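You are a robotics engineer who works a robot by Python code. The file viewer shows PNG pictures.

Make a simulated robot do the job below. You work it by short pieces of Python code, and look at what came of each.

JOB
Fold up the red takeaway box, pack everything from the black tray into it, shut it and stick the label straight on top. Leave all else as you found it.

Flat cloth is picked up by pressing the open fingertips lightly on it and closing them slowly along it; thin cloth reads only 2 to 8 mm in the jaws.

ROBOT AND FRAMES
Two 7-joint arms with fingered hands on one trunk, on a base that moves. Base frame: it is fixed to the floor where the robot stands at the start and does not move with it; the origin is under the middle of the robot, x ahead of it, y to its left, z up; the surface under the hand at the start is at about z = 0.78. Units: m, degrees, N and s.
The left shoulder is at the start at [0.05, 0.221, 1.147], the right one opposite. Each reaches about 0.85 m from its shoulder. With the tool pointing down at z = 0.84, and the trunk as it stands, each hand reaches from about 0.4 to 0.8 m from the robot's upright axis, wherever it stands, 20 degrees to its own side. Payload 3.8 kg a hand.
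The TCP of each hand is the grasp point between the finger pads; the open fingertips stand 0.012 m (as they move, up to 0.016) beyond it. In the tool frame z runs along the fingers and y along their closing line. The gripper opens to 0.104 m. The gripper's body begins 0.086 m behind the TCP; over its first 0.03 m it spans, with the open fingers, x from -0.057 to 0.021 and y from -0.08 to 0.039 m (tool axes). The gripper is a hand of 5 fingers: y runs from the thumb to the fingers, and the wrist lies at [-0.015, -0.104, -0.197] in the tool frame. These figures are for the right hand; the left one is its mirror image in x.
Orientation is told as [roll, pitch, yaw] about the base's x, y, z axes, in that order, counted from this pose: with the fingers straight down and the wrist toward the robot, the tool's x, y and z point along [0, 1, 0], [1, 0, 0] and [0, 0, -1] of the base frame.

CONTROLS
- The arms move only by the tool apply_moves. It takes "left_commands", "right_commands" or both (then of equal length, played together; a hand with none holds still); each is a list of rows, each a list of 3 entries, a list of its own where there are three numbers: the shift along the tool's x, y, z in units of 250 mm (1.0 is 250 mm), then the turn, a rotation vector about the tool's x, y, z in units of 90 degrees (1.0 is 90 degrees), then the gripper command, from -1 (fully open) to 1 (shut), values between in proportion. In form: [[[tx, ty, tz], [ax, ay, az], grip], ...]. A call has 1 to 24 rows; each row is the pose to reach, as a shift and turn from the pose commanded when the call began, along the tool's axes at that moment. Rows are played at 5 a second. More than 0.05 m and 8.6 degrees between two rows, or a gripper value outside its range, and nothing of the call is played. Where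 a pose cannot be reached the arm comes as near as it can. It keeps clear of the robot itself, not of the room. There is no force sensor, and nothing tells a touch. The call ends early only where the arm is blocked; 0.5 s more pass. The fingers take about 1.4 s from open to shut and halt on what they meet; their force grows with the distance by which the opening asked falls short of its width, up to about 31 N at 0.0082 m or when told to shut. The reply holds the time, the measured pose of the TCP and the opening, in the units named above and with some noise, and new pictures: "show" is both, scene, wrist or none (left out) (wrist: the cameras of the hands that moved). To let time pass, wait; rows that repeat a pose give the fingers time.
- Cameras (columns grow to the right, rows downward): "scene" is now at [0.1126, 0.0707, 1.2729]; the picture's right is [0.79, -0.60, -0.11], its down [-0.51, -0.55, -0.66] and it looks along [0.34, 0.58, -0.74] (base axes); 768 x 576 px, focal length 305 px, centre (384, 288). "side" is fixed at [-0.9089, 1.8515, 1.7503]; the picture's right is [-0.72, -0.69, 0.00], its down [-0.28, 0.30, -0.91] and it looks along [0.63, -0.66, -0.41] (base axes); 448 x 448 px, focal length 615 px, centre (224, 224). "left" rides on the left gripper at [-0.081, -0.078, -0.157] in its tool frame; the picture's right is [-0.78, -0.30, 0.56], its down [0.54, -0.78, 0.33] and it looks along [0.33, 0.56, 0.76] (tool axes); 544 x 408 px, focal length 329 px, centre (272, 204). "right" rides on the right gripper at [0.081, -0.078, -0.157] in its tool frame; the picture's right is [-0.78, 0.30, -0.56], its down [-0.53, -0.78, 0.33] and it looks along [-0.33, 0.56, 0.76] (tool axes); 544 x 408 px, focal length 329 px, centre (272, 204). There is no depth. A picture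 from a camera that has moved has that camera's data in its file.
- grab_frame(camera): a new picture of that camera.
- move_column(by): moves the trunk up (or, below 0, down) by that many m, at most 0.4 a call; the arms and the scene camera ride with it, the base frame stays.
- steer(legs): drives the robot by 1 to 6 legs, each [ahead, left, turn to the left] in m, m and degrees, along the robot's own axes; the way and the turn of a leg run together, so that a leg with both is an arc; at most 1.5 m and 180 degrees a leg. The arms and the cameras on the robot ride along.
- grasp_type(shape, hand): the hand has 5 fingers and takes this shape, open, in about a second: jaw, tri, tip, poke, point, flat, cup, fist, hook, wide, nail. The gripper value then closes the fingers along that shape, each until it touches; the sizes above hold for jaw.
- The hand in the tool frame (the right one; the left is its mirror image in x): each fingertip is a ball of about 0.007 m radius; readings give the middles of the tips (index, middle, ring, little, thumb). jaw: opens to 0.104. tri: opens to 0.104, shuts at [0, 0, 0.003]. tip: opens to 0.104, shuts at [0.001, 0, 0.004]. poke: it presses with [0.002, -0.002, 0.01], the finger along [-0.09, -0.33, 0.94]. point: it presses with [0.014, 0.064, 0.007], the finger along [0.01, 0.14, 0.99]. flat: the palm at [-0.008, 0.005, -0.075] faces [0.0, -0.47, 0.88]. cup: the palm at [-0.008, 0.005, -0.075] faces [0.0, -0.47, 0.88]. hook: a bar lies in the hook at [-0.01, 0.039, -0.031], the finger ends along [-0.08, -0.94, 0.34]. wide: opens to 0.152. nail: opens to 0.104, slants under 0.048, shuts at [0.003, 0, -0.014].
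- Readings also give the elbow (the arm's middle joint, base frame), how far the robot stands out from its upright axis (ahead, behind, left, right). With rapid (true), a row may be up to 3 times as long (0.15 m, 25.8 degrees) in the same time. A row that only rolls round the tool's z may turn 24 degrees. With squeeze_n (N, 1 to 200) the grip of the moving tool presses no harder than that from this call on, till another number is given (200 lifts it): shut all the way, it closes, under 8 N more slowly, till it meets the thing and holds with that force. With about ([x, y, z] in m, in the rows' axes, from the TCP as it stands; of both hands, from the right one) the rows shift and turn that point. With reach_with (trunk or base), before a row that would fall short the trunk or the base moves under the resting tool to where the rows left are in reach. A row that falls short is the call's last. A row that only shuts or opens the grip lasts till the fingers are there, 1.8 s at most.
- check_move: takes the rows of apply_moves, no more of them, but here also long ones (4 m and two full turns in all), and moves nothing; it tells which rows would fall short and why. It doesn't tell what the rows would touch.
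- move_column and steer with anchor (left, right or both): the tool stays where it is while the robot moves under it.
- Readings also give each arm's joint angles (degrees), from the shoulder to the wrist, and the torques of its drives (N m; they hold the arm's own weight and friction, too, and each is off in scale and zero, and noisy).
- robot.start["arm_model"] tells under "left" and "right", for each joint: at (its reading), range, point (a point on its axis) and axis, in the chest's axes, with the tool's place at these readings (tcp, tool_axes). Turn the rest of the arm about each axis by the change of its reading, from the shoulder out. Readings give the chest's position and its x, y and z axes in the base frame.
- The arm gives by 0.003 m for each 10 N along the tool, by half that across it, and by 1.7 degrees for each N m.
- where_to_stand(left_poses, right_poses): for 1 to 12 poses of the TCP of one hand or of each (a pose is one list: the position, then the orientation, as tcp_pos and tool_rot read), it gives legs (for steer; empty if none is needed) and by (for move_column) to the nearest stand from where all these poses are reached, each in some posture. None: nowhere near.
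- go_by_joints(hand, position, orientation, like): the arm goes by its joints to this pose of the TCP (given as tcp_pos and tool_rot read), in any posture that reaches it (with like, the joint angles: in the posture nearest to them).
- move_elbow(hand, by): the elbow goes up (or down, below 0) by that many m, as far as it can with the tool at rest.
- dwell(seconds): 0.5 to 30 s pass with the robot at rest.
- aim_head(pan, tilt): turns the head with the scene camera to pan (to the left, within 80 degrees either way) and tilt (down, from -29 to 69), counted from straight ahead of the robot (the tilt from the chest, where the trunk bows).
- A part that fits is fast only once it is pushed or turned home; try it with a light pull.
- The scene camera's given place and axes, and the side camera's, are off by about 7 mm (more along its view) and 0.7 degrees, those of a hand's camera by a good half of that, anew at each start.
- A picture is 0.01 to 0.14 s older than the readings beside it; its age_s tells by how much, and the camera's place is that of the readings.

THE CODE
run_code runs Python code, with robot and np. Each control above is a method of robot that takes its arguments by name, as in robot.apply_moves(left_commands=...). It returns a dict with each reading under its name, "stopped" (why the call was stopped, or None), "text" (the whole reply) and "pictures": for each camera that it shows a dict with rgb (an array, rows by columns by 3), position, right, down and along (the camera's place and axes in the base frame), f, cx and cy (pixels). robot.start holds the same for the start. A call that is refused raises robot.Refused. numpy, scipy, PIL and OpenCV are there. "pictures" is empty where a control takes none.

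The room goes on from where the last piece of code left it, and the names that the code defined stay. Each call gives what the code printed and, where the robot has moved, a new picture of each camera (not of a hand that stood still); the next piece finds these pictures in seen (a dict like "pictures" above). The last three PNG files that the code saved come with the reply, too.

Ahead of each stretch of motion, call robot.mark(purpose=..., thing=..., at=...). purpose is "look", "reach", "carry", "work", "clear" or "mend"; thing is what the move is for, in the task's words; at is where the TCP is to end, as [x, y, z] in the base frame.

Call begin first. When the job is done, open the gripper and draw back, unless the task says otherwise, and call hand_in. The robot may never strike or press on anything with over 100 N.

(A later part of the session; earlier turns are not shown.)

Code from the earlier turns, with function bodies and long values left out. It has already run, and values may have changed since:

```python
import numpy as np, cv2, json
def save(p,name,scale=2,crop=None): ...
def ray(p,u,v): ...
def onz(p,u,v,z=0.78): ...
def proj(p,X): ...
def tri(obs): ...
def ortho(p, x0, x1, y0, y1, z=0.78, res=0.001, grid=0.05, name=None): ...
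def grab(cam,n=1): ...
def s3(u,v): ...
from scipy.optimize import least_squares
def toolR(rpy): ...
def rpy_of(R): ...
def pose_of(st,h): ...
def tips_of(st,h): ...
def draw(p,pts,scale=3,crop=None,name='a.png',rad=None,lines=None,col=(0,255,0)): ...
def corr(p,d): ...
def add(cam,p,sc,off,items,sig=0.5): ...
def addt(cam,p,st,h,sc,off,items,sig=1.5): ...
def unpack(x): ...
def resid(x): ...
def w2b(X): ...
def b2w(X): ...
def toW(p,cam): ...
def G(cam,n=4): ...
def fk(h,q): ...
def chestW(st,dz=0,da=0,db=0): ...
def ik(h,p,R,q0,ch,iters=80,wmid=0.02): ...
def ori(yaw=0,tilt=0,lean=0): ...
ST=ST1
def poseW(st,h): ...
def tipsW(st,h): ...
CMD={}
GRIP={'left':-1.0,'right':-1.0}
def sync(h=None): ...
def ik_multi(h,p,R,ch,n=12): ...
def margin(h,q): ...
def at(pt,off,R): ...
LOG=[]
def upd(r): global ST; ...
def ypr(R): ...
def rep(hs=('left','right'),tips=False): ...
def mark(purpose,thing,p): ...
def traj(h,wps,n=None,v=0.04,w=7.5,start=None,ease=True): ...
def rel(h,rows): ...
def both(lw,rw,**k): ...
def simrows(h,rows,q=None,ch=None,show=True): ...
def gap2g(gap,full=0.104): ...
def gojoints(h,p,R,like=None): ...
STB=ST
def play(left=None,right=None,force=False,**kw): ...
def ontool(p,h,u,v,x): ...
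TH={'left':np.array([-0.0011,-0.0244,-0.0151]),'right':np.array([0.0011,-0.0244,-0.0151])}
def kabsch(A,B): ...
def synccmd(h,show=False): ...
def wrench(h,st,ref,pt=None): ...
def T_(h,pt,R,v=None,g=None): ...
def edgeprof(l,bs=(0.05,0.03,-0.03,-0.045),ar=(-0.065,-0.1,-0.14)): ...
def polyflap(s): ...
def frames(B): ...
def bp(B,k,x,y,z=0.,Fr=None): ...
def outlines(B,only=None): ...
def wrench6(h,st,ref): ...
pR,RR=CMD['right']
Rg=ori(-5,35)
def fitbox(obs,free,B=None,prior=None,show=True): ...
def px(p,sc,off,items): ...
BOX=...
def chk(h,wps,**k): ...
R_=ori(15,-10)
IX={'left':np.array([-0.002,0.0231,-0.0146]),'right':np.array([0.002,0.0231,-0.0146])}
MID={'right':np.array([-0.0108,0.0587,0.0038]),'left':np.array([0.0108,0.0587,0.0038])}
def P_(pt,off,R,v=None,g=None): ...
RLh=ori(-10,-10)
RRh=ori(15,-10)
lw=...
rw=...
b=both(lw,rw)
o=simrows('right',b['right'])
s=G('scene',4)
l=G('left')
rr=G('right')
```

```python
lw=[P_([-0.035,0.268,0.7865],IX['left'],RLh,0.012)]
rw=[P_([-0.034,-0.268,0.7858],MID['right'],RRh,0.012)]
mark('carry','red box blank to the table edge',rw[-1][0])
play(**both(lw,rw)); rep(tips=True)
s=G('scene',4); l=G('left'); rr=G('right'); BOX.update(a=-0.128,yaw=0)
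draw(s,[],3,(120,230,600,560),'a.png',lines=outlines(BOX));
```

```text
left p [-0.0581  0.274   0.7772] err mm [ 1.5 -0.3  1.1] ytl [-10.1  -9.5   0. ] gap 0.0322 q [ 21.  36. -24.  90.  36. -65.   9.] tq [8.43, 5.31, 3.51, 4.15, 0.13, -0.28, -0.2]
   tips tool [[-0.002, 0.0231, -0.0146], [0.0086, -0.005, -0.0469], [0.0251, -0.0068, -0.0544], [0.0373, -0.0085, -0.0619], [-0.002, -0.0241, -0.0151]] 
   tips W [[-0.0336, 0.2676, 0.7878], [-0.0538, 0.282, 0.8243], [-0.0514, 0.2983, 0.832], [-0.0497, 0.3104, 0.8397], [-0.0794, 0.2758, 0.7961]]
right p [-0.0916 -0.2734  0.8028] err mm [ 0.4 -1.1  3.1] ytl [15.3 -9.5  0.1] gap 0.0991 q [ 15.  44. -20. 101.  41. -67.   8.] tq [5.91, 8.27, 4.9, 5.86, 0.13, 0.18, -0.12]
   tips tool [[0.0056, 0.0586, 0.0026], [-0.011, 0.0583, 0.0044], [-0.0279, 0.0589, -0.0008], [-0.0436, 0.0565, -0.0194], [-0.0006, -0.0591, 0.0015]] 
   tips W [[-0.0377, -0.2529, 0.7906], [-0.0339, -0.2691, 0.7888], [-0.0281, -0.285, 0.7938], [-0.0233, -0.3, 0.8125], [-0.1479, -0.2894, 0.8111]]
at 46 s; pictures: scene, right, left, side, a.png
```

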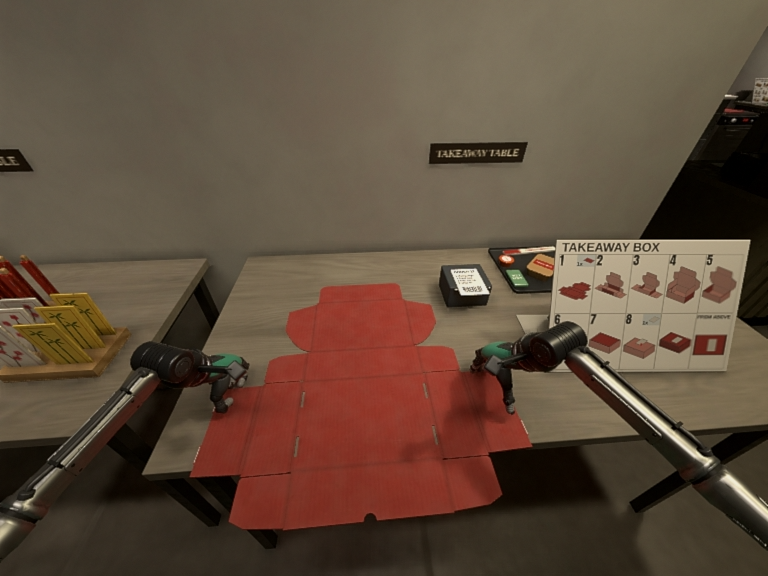

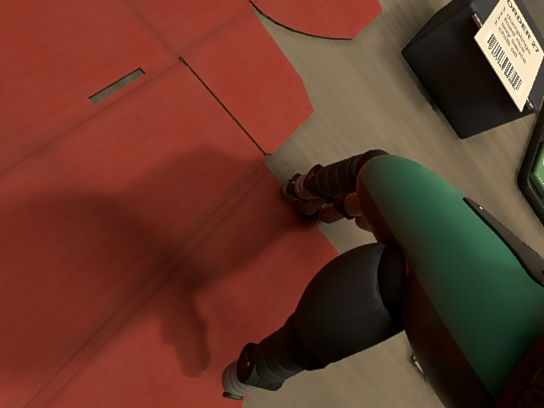

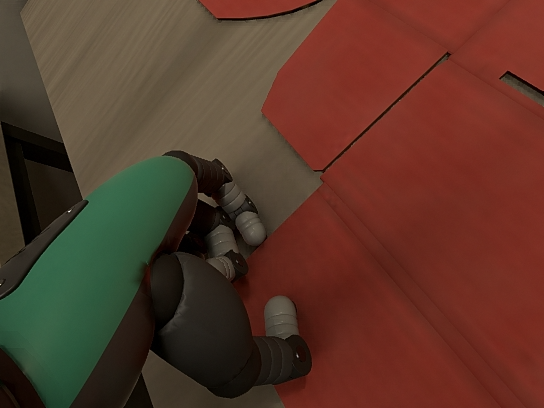

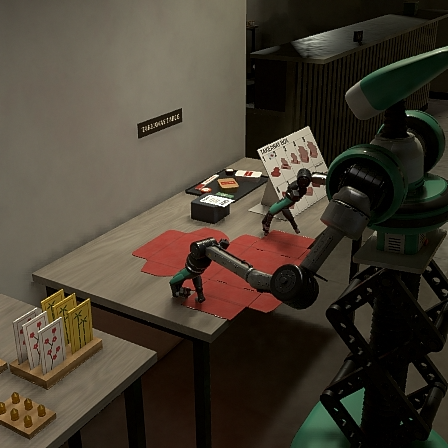

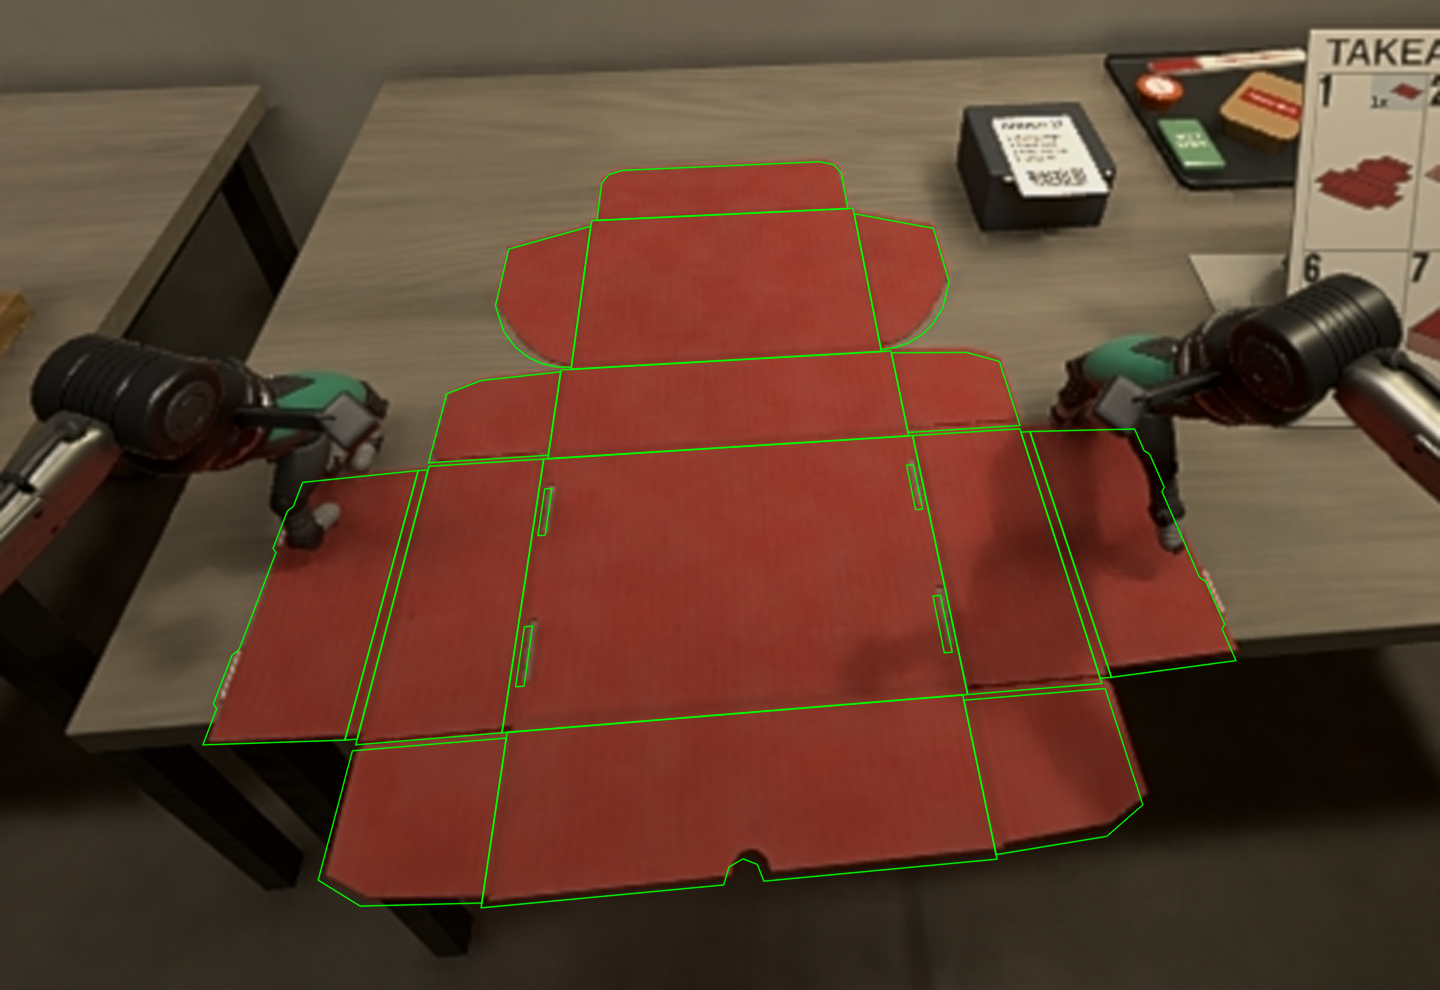

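```python
BOX=fitbox(px(s,3,(120,230),[('IL',-.0853,.0807,208,741),('IR',-.0853,-.0807,1237,650),('base',.049,.1314,549,510),('base',-.049,.1314,528,652),('base',-.049,-.1314,945,616),('fL',.1465,.073,510,249),('fR',.1465,-.073,936,227),('F',-.082,-.135,1001,844),('F',-.082,.135,487,898)]),['a','b','yaw'])
def arcF(phi,y,r=0.068,off=0.009,B=None):
    B=dict(B or BOX); B['F']=phi; return bp(B,'F',-r,y,-off)
Rg=ori(-20,35)
pL=tipsW(ST,'left')[4]
lw=[(CMD['left'][0]+[0.003,0,0.035],ori(-12,-3)),T_('left',[-0.27,0.19,0.825],ori(-18,28)),T_('left',[-0.322,0.12,0.805],Rg),T_('left',[-0.322,0.10,0.772],Rg,0.02),T_('left',[-0.303,0.095,0.768],Rg,0.015),T_('left',arcF(-2,0.095),Rg,0.012)]
rw=[(CMD['right'][0]+[0.003,0,0.03],ori(20,-6)),([-0.125,-0.07,0.825],ori(76,0)),([-0.125,-0.058,0.80],ori(80,1),None,0.02),([-0.125,-0.058,0.7865],ori(80,1),None,0.006)]
b=both(lw,rw)
arc=traj('left',[T_('left',arcF(p_,0.095),Rg,0.012) for p_ in(10,20,30,40,50)],start=b['left'][-1])
simrows('left',b['left']+arc); simrows('right',b['right'])
mark('reach','front wall of the red box',lw[-1][0])
ok=play(**b); REFL=ST; rep(); 
if ok:
    mark('work','front wall of the red box',arc[-1][0]); play(left=arc); rep(tips=True)
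    print('force on thumb',wrench('left',ST,REFL,tipsW(ST,'left')[4]),wrench6('right',ST,STB))
s=G('scene',4); l=G('left'); rr=G('right'); BOX['F']=50
draw(s,[],3,(120,230,600,560),'a.png',lines=outlines(BOX));draw(rr,[],2,None,'b.png',lines=outlines(BOX));
```

```text
{'a': -0.1241, 'b': -0.0024, 'yaw': 0.3592} res 1.3 
left 22 rows worst [0.    0.003] margin 11 q [-40.  17. -18. 130. -19. -12.  20.] elbow [-0.72  0.3   1.  ]
right 15 rows worst [0.    0.001] margin 39 q [ 33.  33. -47.  92.  69. -62. -47.] elbow [-0.39 -0.36  1.  ]
left p [-0.2569  0.0834  0.7726] err mm [0.1 0.6 1. ] ytl [-19.9  35.4   0. ] gap 0.0313 q [-41.  12. -16. 119. -11.  -0.   7.] tq [-1.52, -0.78, -0.94, 6.93, 0.01, 1.14, -0.12]
right p [-0.1228 -0.0576  0.7919] err mm [2.2 0.4 5.4] ytl [79.9  1.6  0. ] gap 0.1029 q [ 28.  30. -40.  92.  66. -66. -49.] tq [5.62, 3.97, 2.33, 4.23, -0.34, 0.24, -0.2]
left p [-0.2393  0.0834  0.8279] err mm [ 0.7  0.4 -1.3] ytl [-19.9  35.6   0. ] gap 0.0332 q [-41.  14. -17. 129. -10. -10.   8.] tq [0.45, -1.6, -1.59, 10.56, 0.2, 2.56, 0.08]
   tips tool [[-0.0021, 0.0241, -0.0128], [0.0086, -0.005, -0.0469], [0.0251, -0.0068, -0.0544], [0.0373, -0.0085, -0.0619], [-0.0011, -0.0263, -0.0153]] 
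   tips W [[-0.2286, 0.0773, 0.8523], [-0.2658, 0.1022, 0.8631], [-0.2657, 0.1197, 0.8682], [-0.2669, 0.1331, 0.8733], [-0.2681, 0.0927, 0.825]]
right p [-0.124  -0.0577  0.7959] err mm [1.  0.3 9.4] ytl [79.9  1.5 -0.3] gap 0.1038 q [ 28.  30. -40.  93.  66. -66. -49.] tq [3.85, 3.89, 0.84, 2.74, -0.62, -0.01, -0.25]
   tips tool [[0.0056, 0.0586, 0.0026], [-0.0112, 0.0588, 0.0047], [-0.0279, 0.0589, -0.0008], [-0.0436, 0.0565, -0.0194], [-0.0005, -0.0594, 0.0012]] 
   tips W [[-0.1192, 0.001, 0.7948], [-0.1026, -0.0017, 0.7928], [-0.0862, -0.0047, 0.7984], [-0.0713, -0.0103, 0.817], [-0.1339, -0.1163, 0.7931]]
force on thumb [-0.6  1.7 -7.3] (array([ 8.6,  3.5, 15.9]), array([-1.19,  1.83,  0.97]))
at 52 s; pictures: scene, right, left, side, a.png, b.png
```

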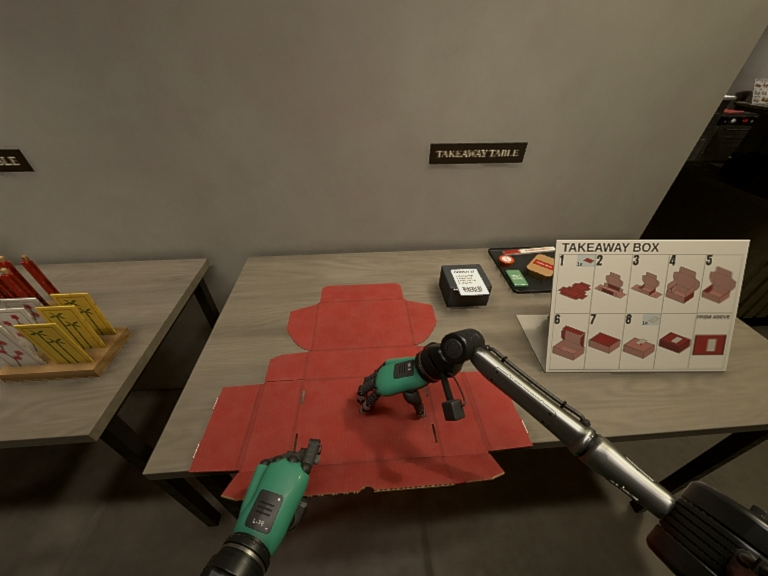

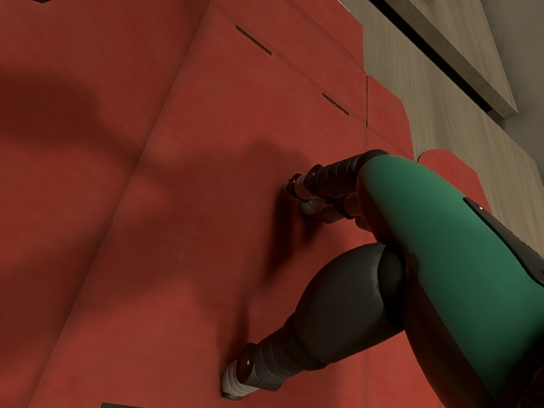

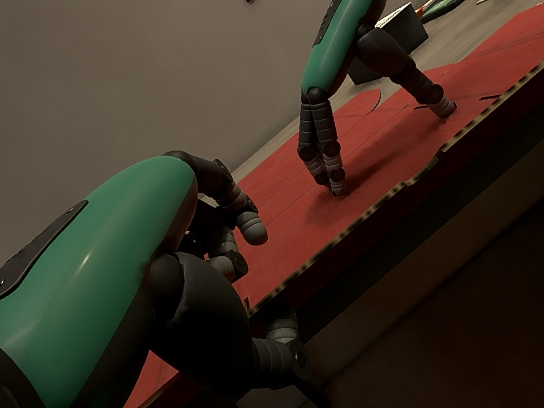

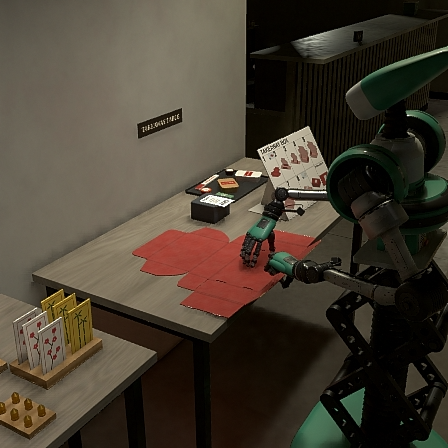

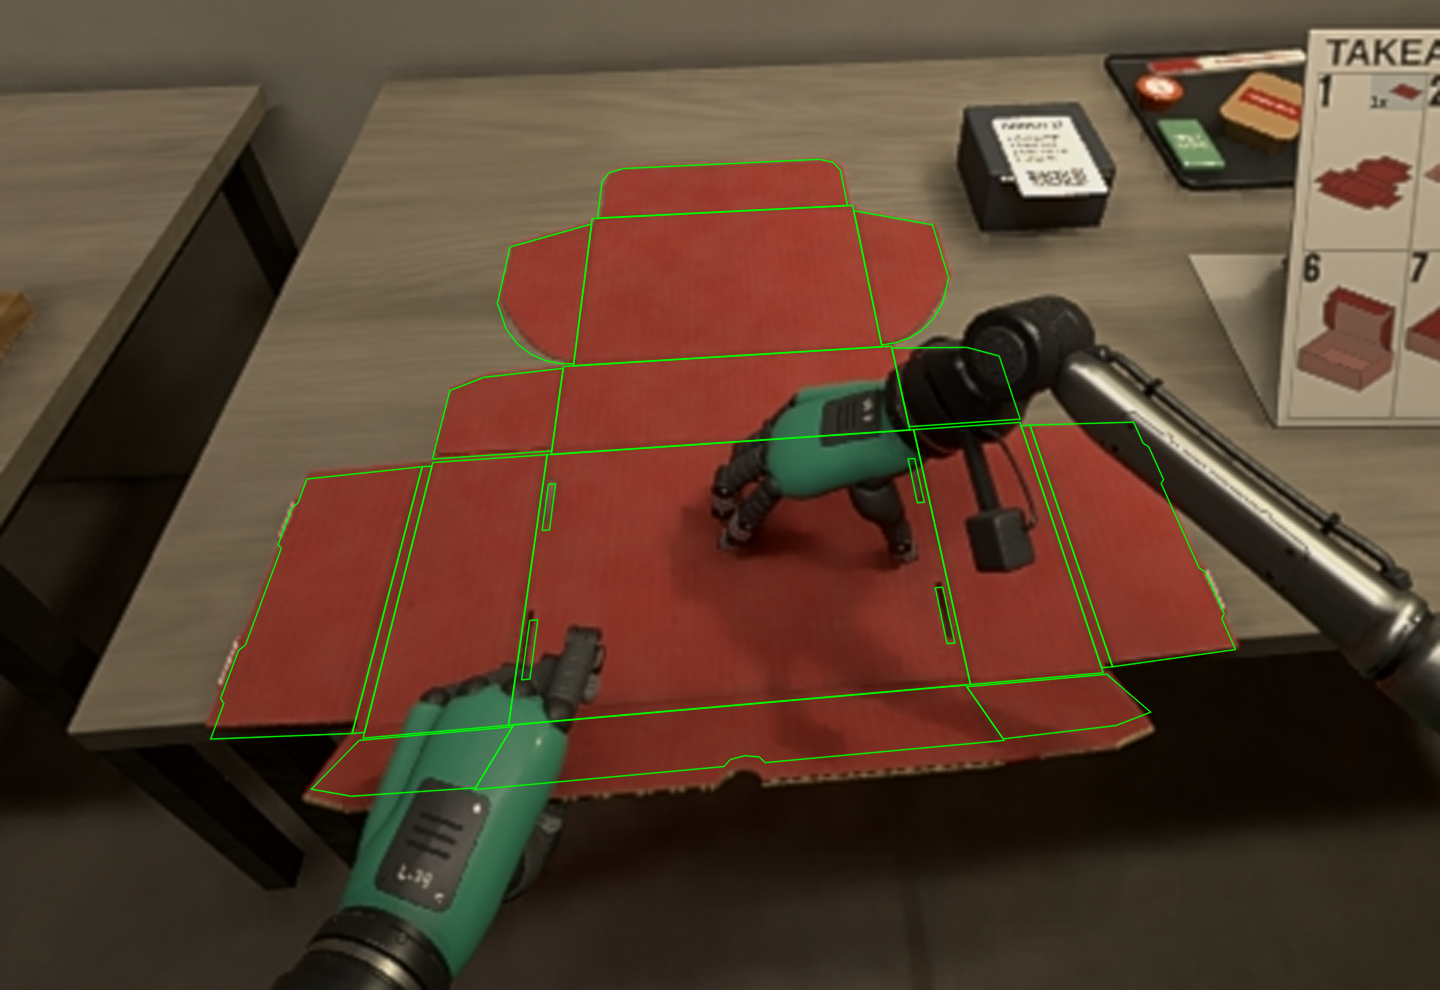

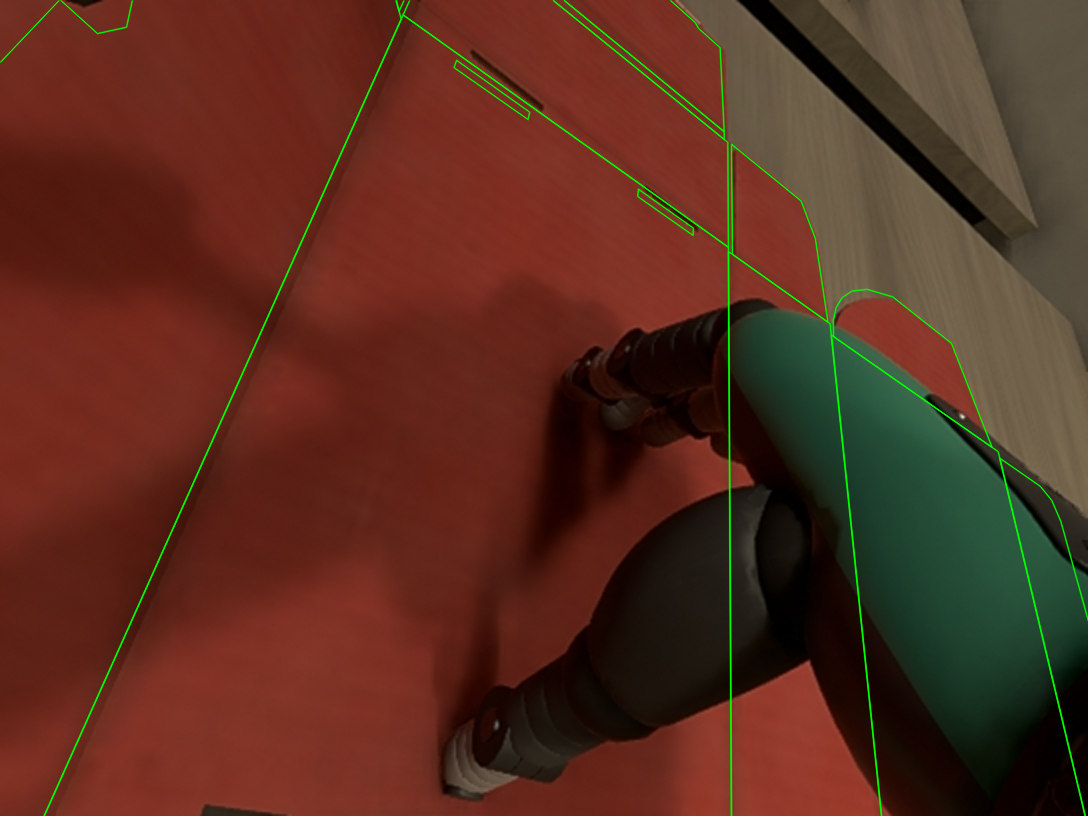

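```python
pR,RR=CMD['right']
rw=traj('right',[([pR[0],pR[1],0.781],ori(80,0.5),None,0.002)])
arc=traj('left',[T_('left',arcF(p_,0.095),Rg,0.012) for p_ in(52,60,70,80,90,100,110)])
mark('work','front wall of the red box',arc[-1][0])
play(left=arc,right=rw); rep(tips=True)
print('force on thumb',wrench('left',ST,REFL,tipsW(ST,'left')[4]),wrench6('right',ST,STB))
s=G('scene',4); l=G('left'); rr=G('right'); BOX['F']=108
draw(s,[],3,(120,230,600,560),'a.png',lines=outlines(BOX));draw(rr,[],2,None,'b.png',lines=outlines(BOX));draw(l,[],2,None,'c.png',lines=outlines(BOX,['F']));
```

```text
left p [-0.1766  0.0822  0.8528] err mm [-2.  -1.2  2.9] ytl [-19.9  35.6  -0.1] gap 0.0318 q [-27.  16. -18. 127.  -5. -21.   9.] tq [2.6, -0.8, 1.39, 8.26, -0.32, 1.42, -0.18]
   tips tool [[-0.0021, 0.0241, -0.0128], [0.0086, -0.005, -0.0469], [0.0251, -0.0068, -0.0544], [0.0373, -0.0085, -0.0619], [-0.0015, -0.0237, -0.0165]] 
   tips W [[-0.1658, 0.0761, 0.8772], [-0.2031, 0.101, 0.888], [-0.203, 0.1185, 0.893], [-0.2042, 0.1319, 0.8981], [-0.2042, 0.0906, 0.8524]]
right p [-0.1227 -0.0585  0.7925] err mm [ 2.3 -0.5 11.5] ytl [79.6  1.4 -0.9] gap 0.0953 q [ 28.  29. -40.  92.  65. -66. -49.] tq [0.86, 3.92, -1.99, 1.58, -0.66, -1.15, -0.41]
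   tips tool [[0.0056, 0.0586, 0.0026], [-0.0118, 0.0617, 0.0023], [-0.0279, 0.0589, -0.0008], [-0.0436, 0.0565, -0.0194], [0.0015, -0.0593, 0.0005]] 
   tips W [[-0.1176, 0.0002, 0.7912], [-0.0999, 0.0, 0.7919], [-0.0847, -0.0057, 0.7952], [-0.07, -0.0113, 0.814], [-0.1349, -0.1166, 0.7905]]
force on thumb [-4.1 -2.2 -1.3] (array([10.5,  2. , 20.6]), array([-0.76,  1.54,  0.51]))
at 55 s; pictures: scene, right, left, side, a.png, b.png, c.png
```

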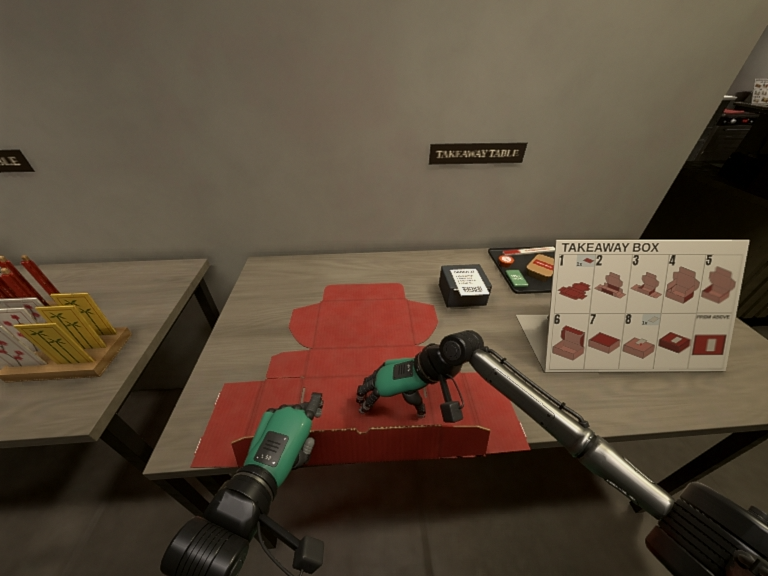

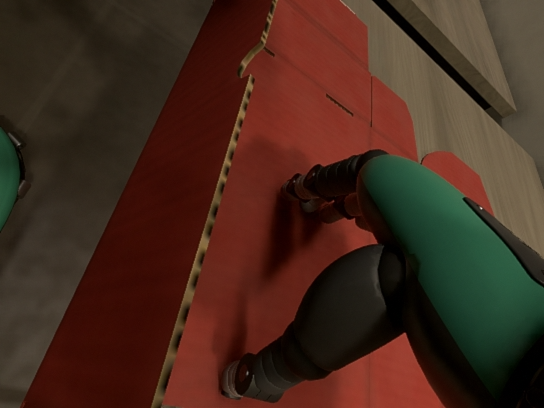

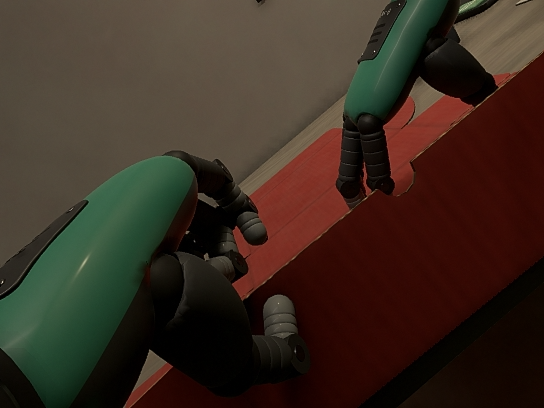

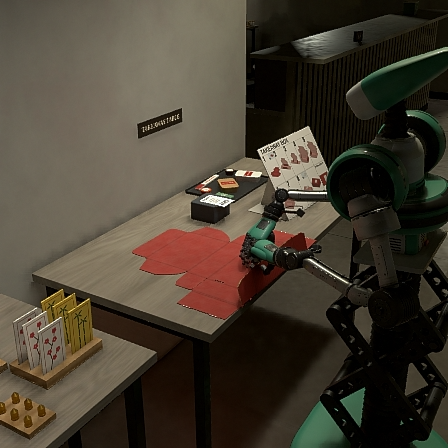

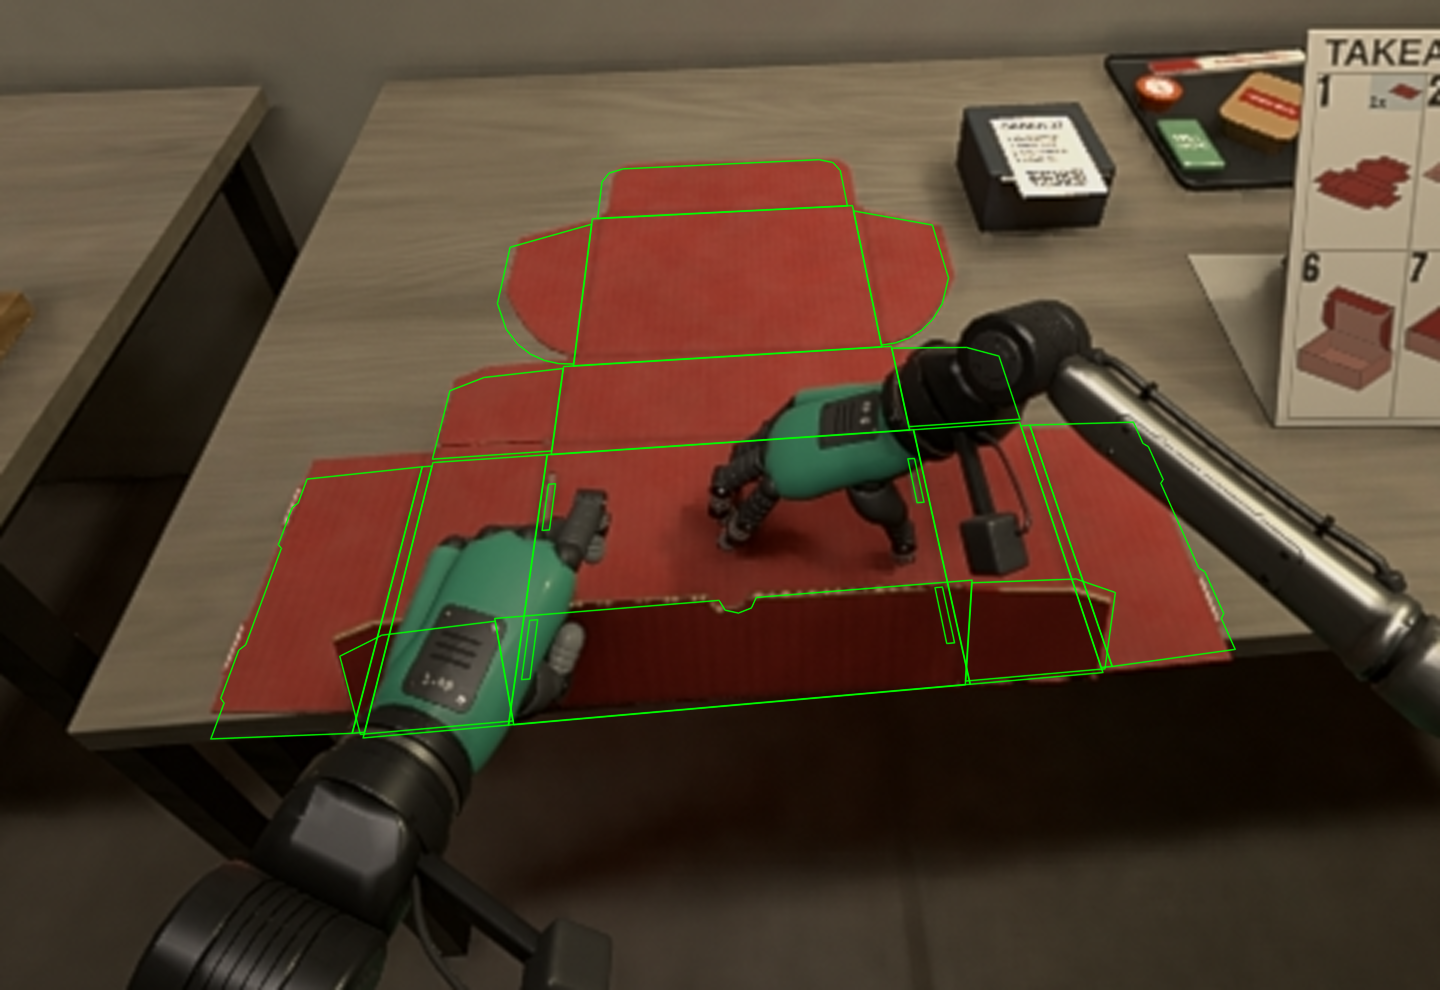

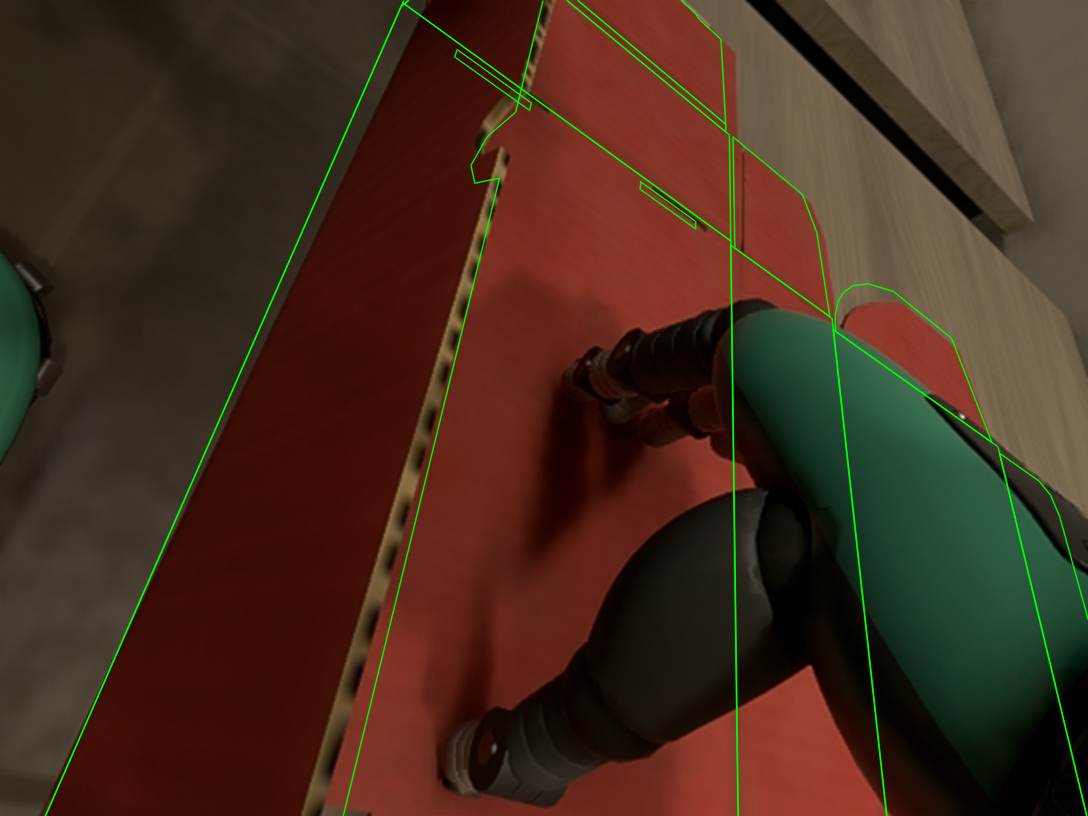

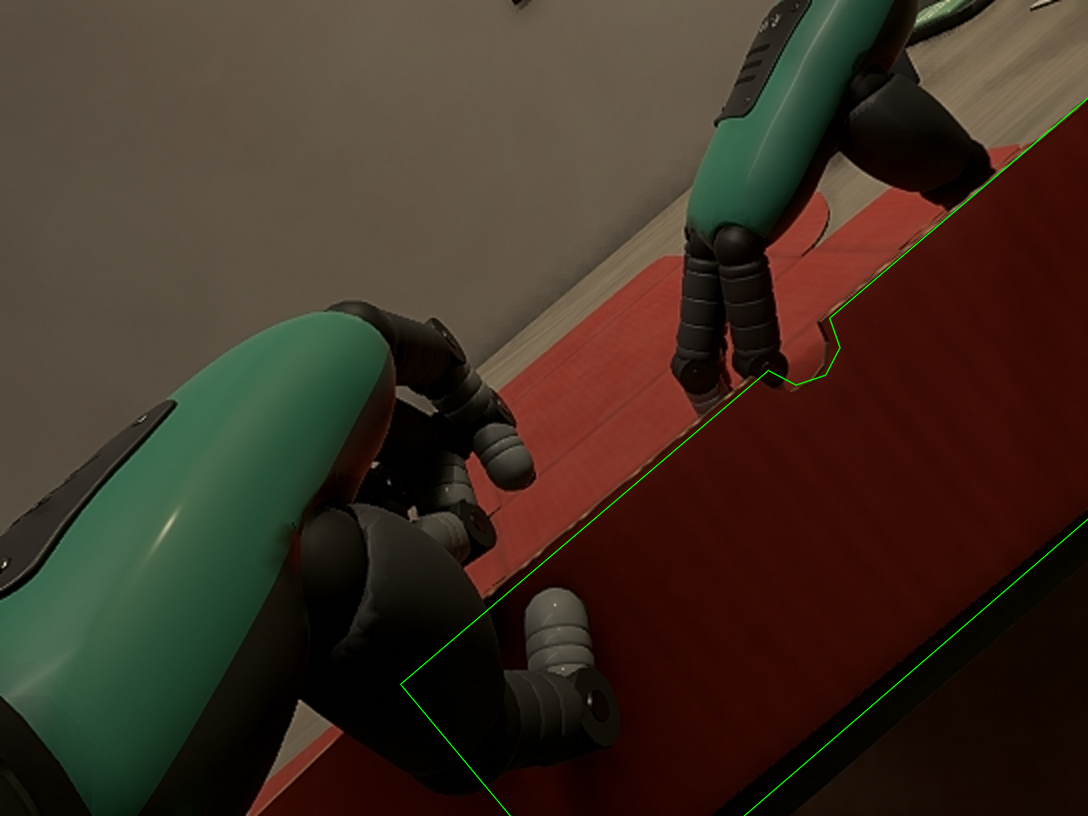

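```python
BOX=fitbox(px(s,3,(120,230),[('IL',-.0853,.0807,210,712),('IL',.0853,.0807,312,460),('IR',-.0853,-.0807,1232,658),('base',.049,.1314,551,497),('fL',.1465,.073,519,243),('fR',.1465,-.073,941,227)])+px(rr,2,(0,0),[('F',-.082,-.0105,506,148)])+px(l,2,(0,0),[('F',-.082,-.0105,823,316),('F',-.082,.0105,766,370)]),['a','b','yaw','F'])
mark('clear','front wall of the red box',at(arcF(70,0.095),TH['left'],Rg))
play(left=traj('left',[T_('left',arcF(p_,0.095),Rg,0.012) for p_ in(95,82,70)])); rep()
print('force on thumb',wrench('left',ST,REFL,tipsW(ST,'left')[4]))
s=G('scene',4); l=G('left'); rr=G('right'); BOX['F']=85
draw(s,[],3,(120,230,600,560),'a.png',lines=outlines(BOX));draw(rr,[],2,None,'b.png',lines=outlines(BOX));draw(l,[],2,None,'c.png',lines=outlines(BOX,['F']));
```

```text
{'a': -0.1177, 'b': -0.0014, 'yaw': -1.1256, 'F': 101.6928} res 4.5 [ 1.8  0.2  1.1  0.6 -0.2 -1.9  0.1 -0.9  0.4 -1.5 -0.4 -1.  -4.5  3.1 -0.1  1.7 -3.4  1.2]
left p [-0.2129  0.088   0.8444] err mm [-0.7  0.8  0.7] ytl [-19.9  35.4   0. ] gap 0.0325 q [-35.  16. -17. 130.  -7. -16.   9.] tq [1.05, -0.55, -0.33, 8.09, 0.11, 1.34, -0.04]
right p [-0.1233 -0.0548  0.7924] err mm [ 1.7  3.2 11.4] ytl [79.7  2.  -0.7] gap 0.0965 q [ 28.  30. -40.  92.  66. -66. -49.] tq [1.5, 6.37, -0.74, 0.92, -1.19, -1.17, -0.51]
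force on thumb [-1.3  0.6 -1. ]
at 58 s; pictures: scene, left, side, a.png, b.png, c.png
```

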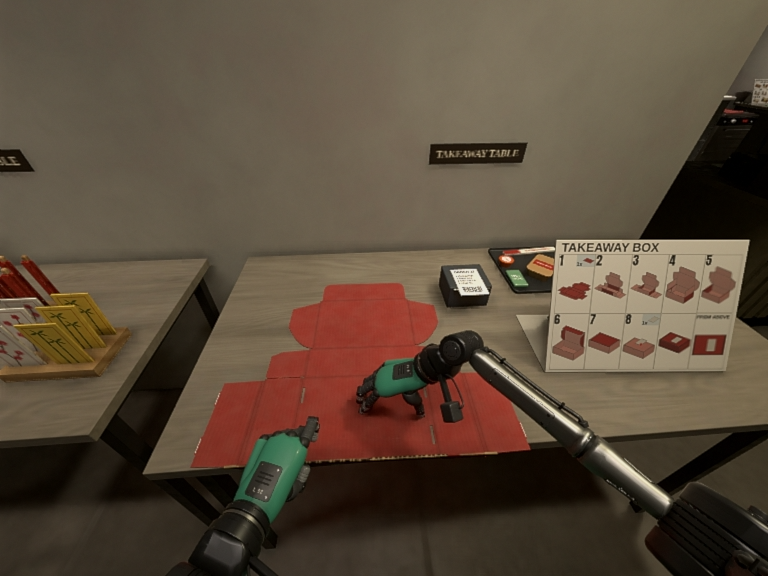

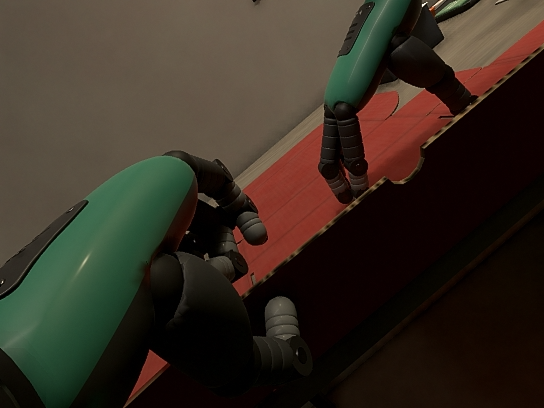

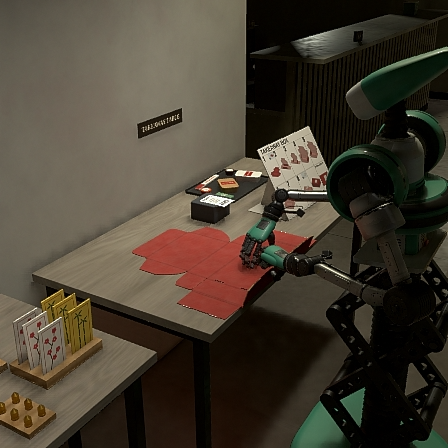

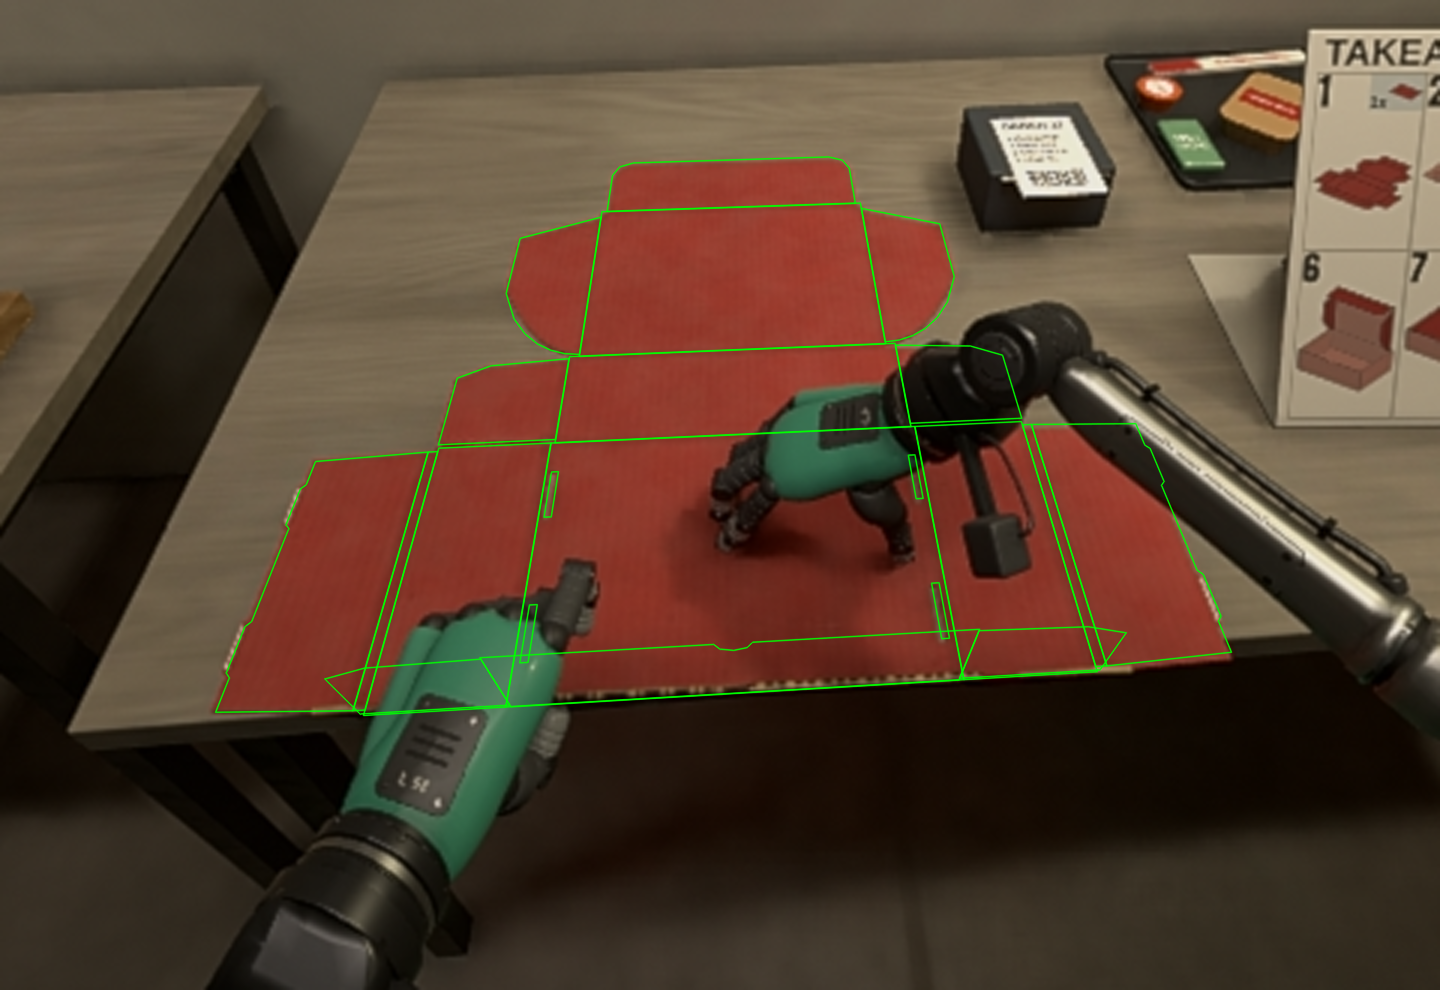

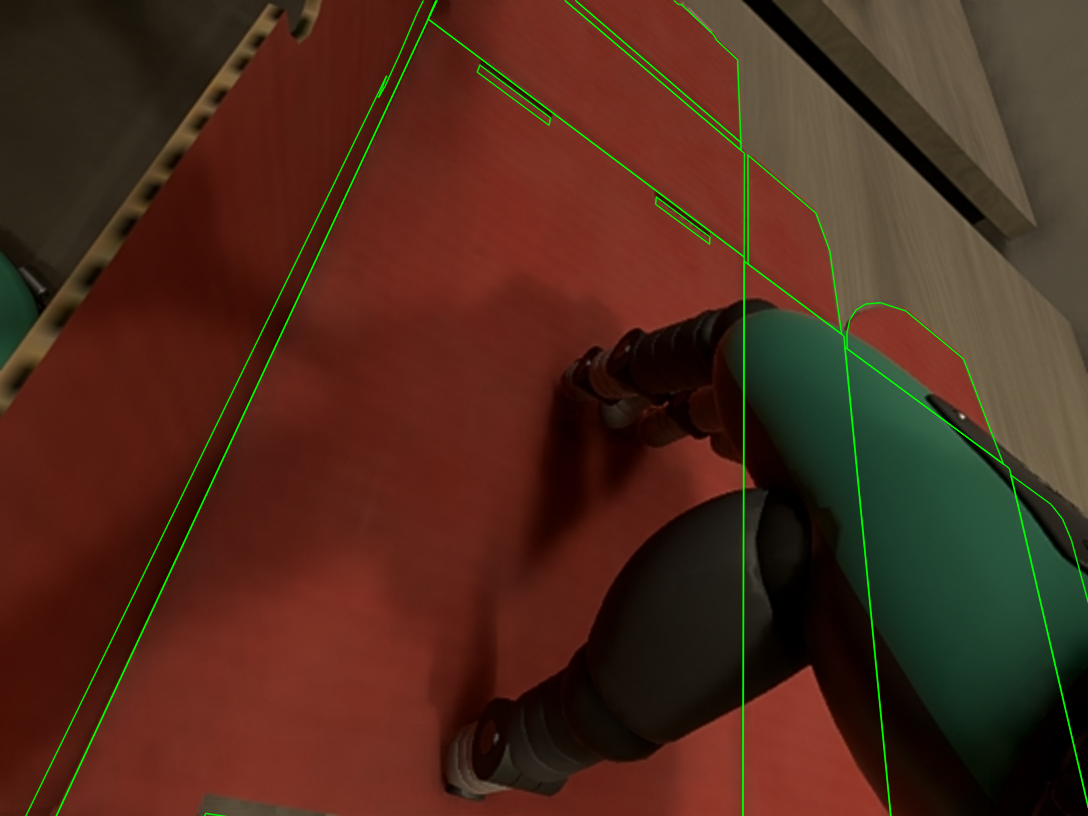

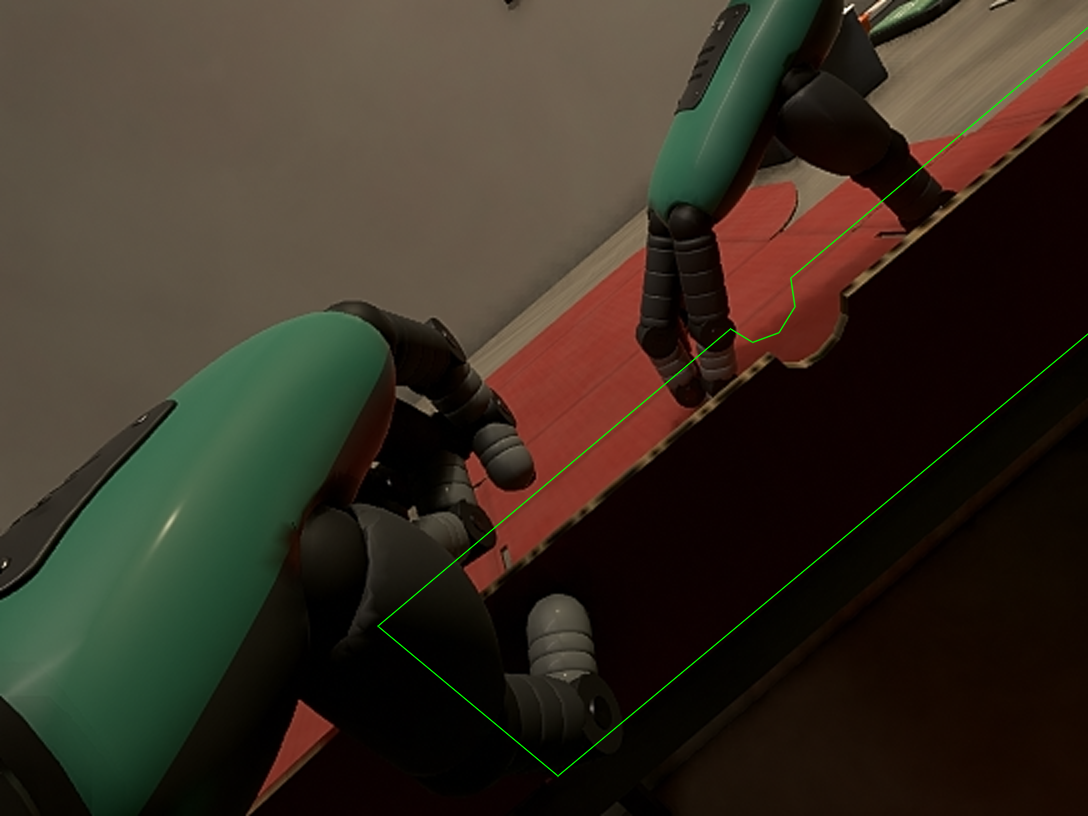

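```python
BOX['F']=67
BOX=fitbox(px(l,2,(0,0),[('F',-.082,-.0105,845,291),('F',-.082,.0105,770,352)])+px(s,3,(120,230),[('F',-.082,-.135,975,675)]),['F'])
def greg(h,st):
    q=np.array(st[h+'_joint angles']); x,Rr,pts,axs=fk(h,q); cR=np.array(st['chest axes']).T; g=cR.T@[0,0,9.81]
    sx=1 if h=='right' else -1; cols=[]
    def pm(X,k): return [axs[j]@np.cross(X-pts[j],g) if j<=k else 0 for j in range(7)]
    cols+=[pm((pts[1]+pts[3])/2,2),pm(pts[3],2),pm((pts[3]+pts[5])/2,4),pm(pts[5],4),pm(pts[6],5),pm(x+Rr@[-0.015*sx,-0.04,-0.11],6)]
    for d in([sx,0,0],[0,1,0],[0,0,1]): cols.append([axs[j]@np.cross(Rr@d,g)*0.1 for j in range(7)])
    return np.array(cols).T
for i,L_ in enumerate(LOG): print(i,L_['time'],L_['left_joint torques'],L_['right_joint torques'])
```

```text
{'F': 71.3621} res 3.8 [-1.8  1.7  2.3 -0.7  3.8 -2. ]
0 10.4 [4.28, 9.77, 5.02, 3.49, 0.08, 0.69, -0.06] [12.81, 0.48, 5.2, 6.22, 0.47, 0.59, -0.19]
1 11.3 [4.28, 10.05, 4.63, 3.21, 0.07, 0.73, -0.07] [12.85, 0.87, 4.86, 6.49, 0.45, 0.62, -0.12]
2 12.8 [4.33, 5.95, 4.14, 3.64, -0.08, 0.86, -0.14] [12.81, 1.43, 4.98, 7.06, 0.44, 0.63, -0.09]
3 15.7 [4.17, 0.49, 1.72, 6.8, -0.41, 0.79, -0.1] [7.86, 2.11, 2.01, 4.52, -0.43, 0.22, -0.22]
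4 17.1 [4.32, -0.52, 1.58, 6.84, -0.5, 0.75, -0.06] [8.52, 1.4, 1.89, 4.51, -0.42, 0.18, -0.17]
5 19.2 [5.59, 0.12, 2.65, 4.3, -0.93, 1.08, -0.07] [8.53, 1.53, 1.72, 4.62, -0.18, -0.4, -0.15]
6 20.8 [5.68, -0.79, 1.86, 6.64, -0.41, 0.69, -0.08] [8.29, 2.75, 1.73, 4.14, -0.56, -0.41, -0.19]
7 23.8 [6.19, -0.69, 2.0, 6.68, -0.45, 0.66, -0.08] [7.91, 1.96, 1.35, 4.29, -0.35, -0.32, -0.21]
8 29.1 [5.1, -0.33, 1.89, 5.89, -0.4, 0.62, -0.13] [6.77, 2.67, 0.61, 3.53, -0.61, -0.73, -0.19]
9 31.5 [5.76, -0.56, 1.88, 6.87, -0.42, 0.69, -0.04] [5.93, 3.67, 1.17, 3.54, -0.4, -0.21, -0.32]
10 34.0 [-0.56, 0.61, 0.18, 7.03, -0.63, 0.2, -0.05] [4.48, 2.56, -0.24, 3.65, 0.2, -0.87, 0.0]
11 39.7 [-1.73, -0.53, -1.51, 7.5, -0.23, 0.5, -0.11] [11.51, 2.34, 5.28, 6.98, 0.51, 0.49, -0.12]
12 43.0 [16.96, 1.54, 0.72, 6.0, 0.12, 0.5, -0.04] [10.15, 5.07, 3.16, 5.72, -0.06, 0.31, -0.1]
13 46.5 [8.43, 5.31, 3.51, 4.15, 0.13, -0.28, -0.2] [5.91, 8.27, 4.9, 5.86, 0.13, 0.18, -0.12]
14 49.9 [-1.52, -0.78, -0.94, 6.93, 0.01, 1.14, -0.12] [5.62, 3.97, 2.33, 4.23, -0.34, 0.24, -0.2]
15 51.7 [0.45, -1.6, -1.59, 10.56, 0.2, 2.56, 0.08] [3.85, 3.89, 0.84, 2.74, -0.62, -0.01, -0.25]
16 53.6 [2.6, -0.8, 1.39, 8.26, -0.32, 1.42, -0.18] [0.86, 3.92, -1.99, 1.58, -0.66, -1.15, -0.41]
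17 57.1 [1.05, -0.55, -0.33, 8.09, 0.11, 1.34, -0.04] [1.5, 6.37, -0.74, 0.92, -1.19, -1.17, -0.51]
at 58 s; pictures: none, as the robot has not moved
```

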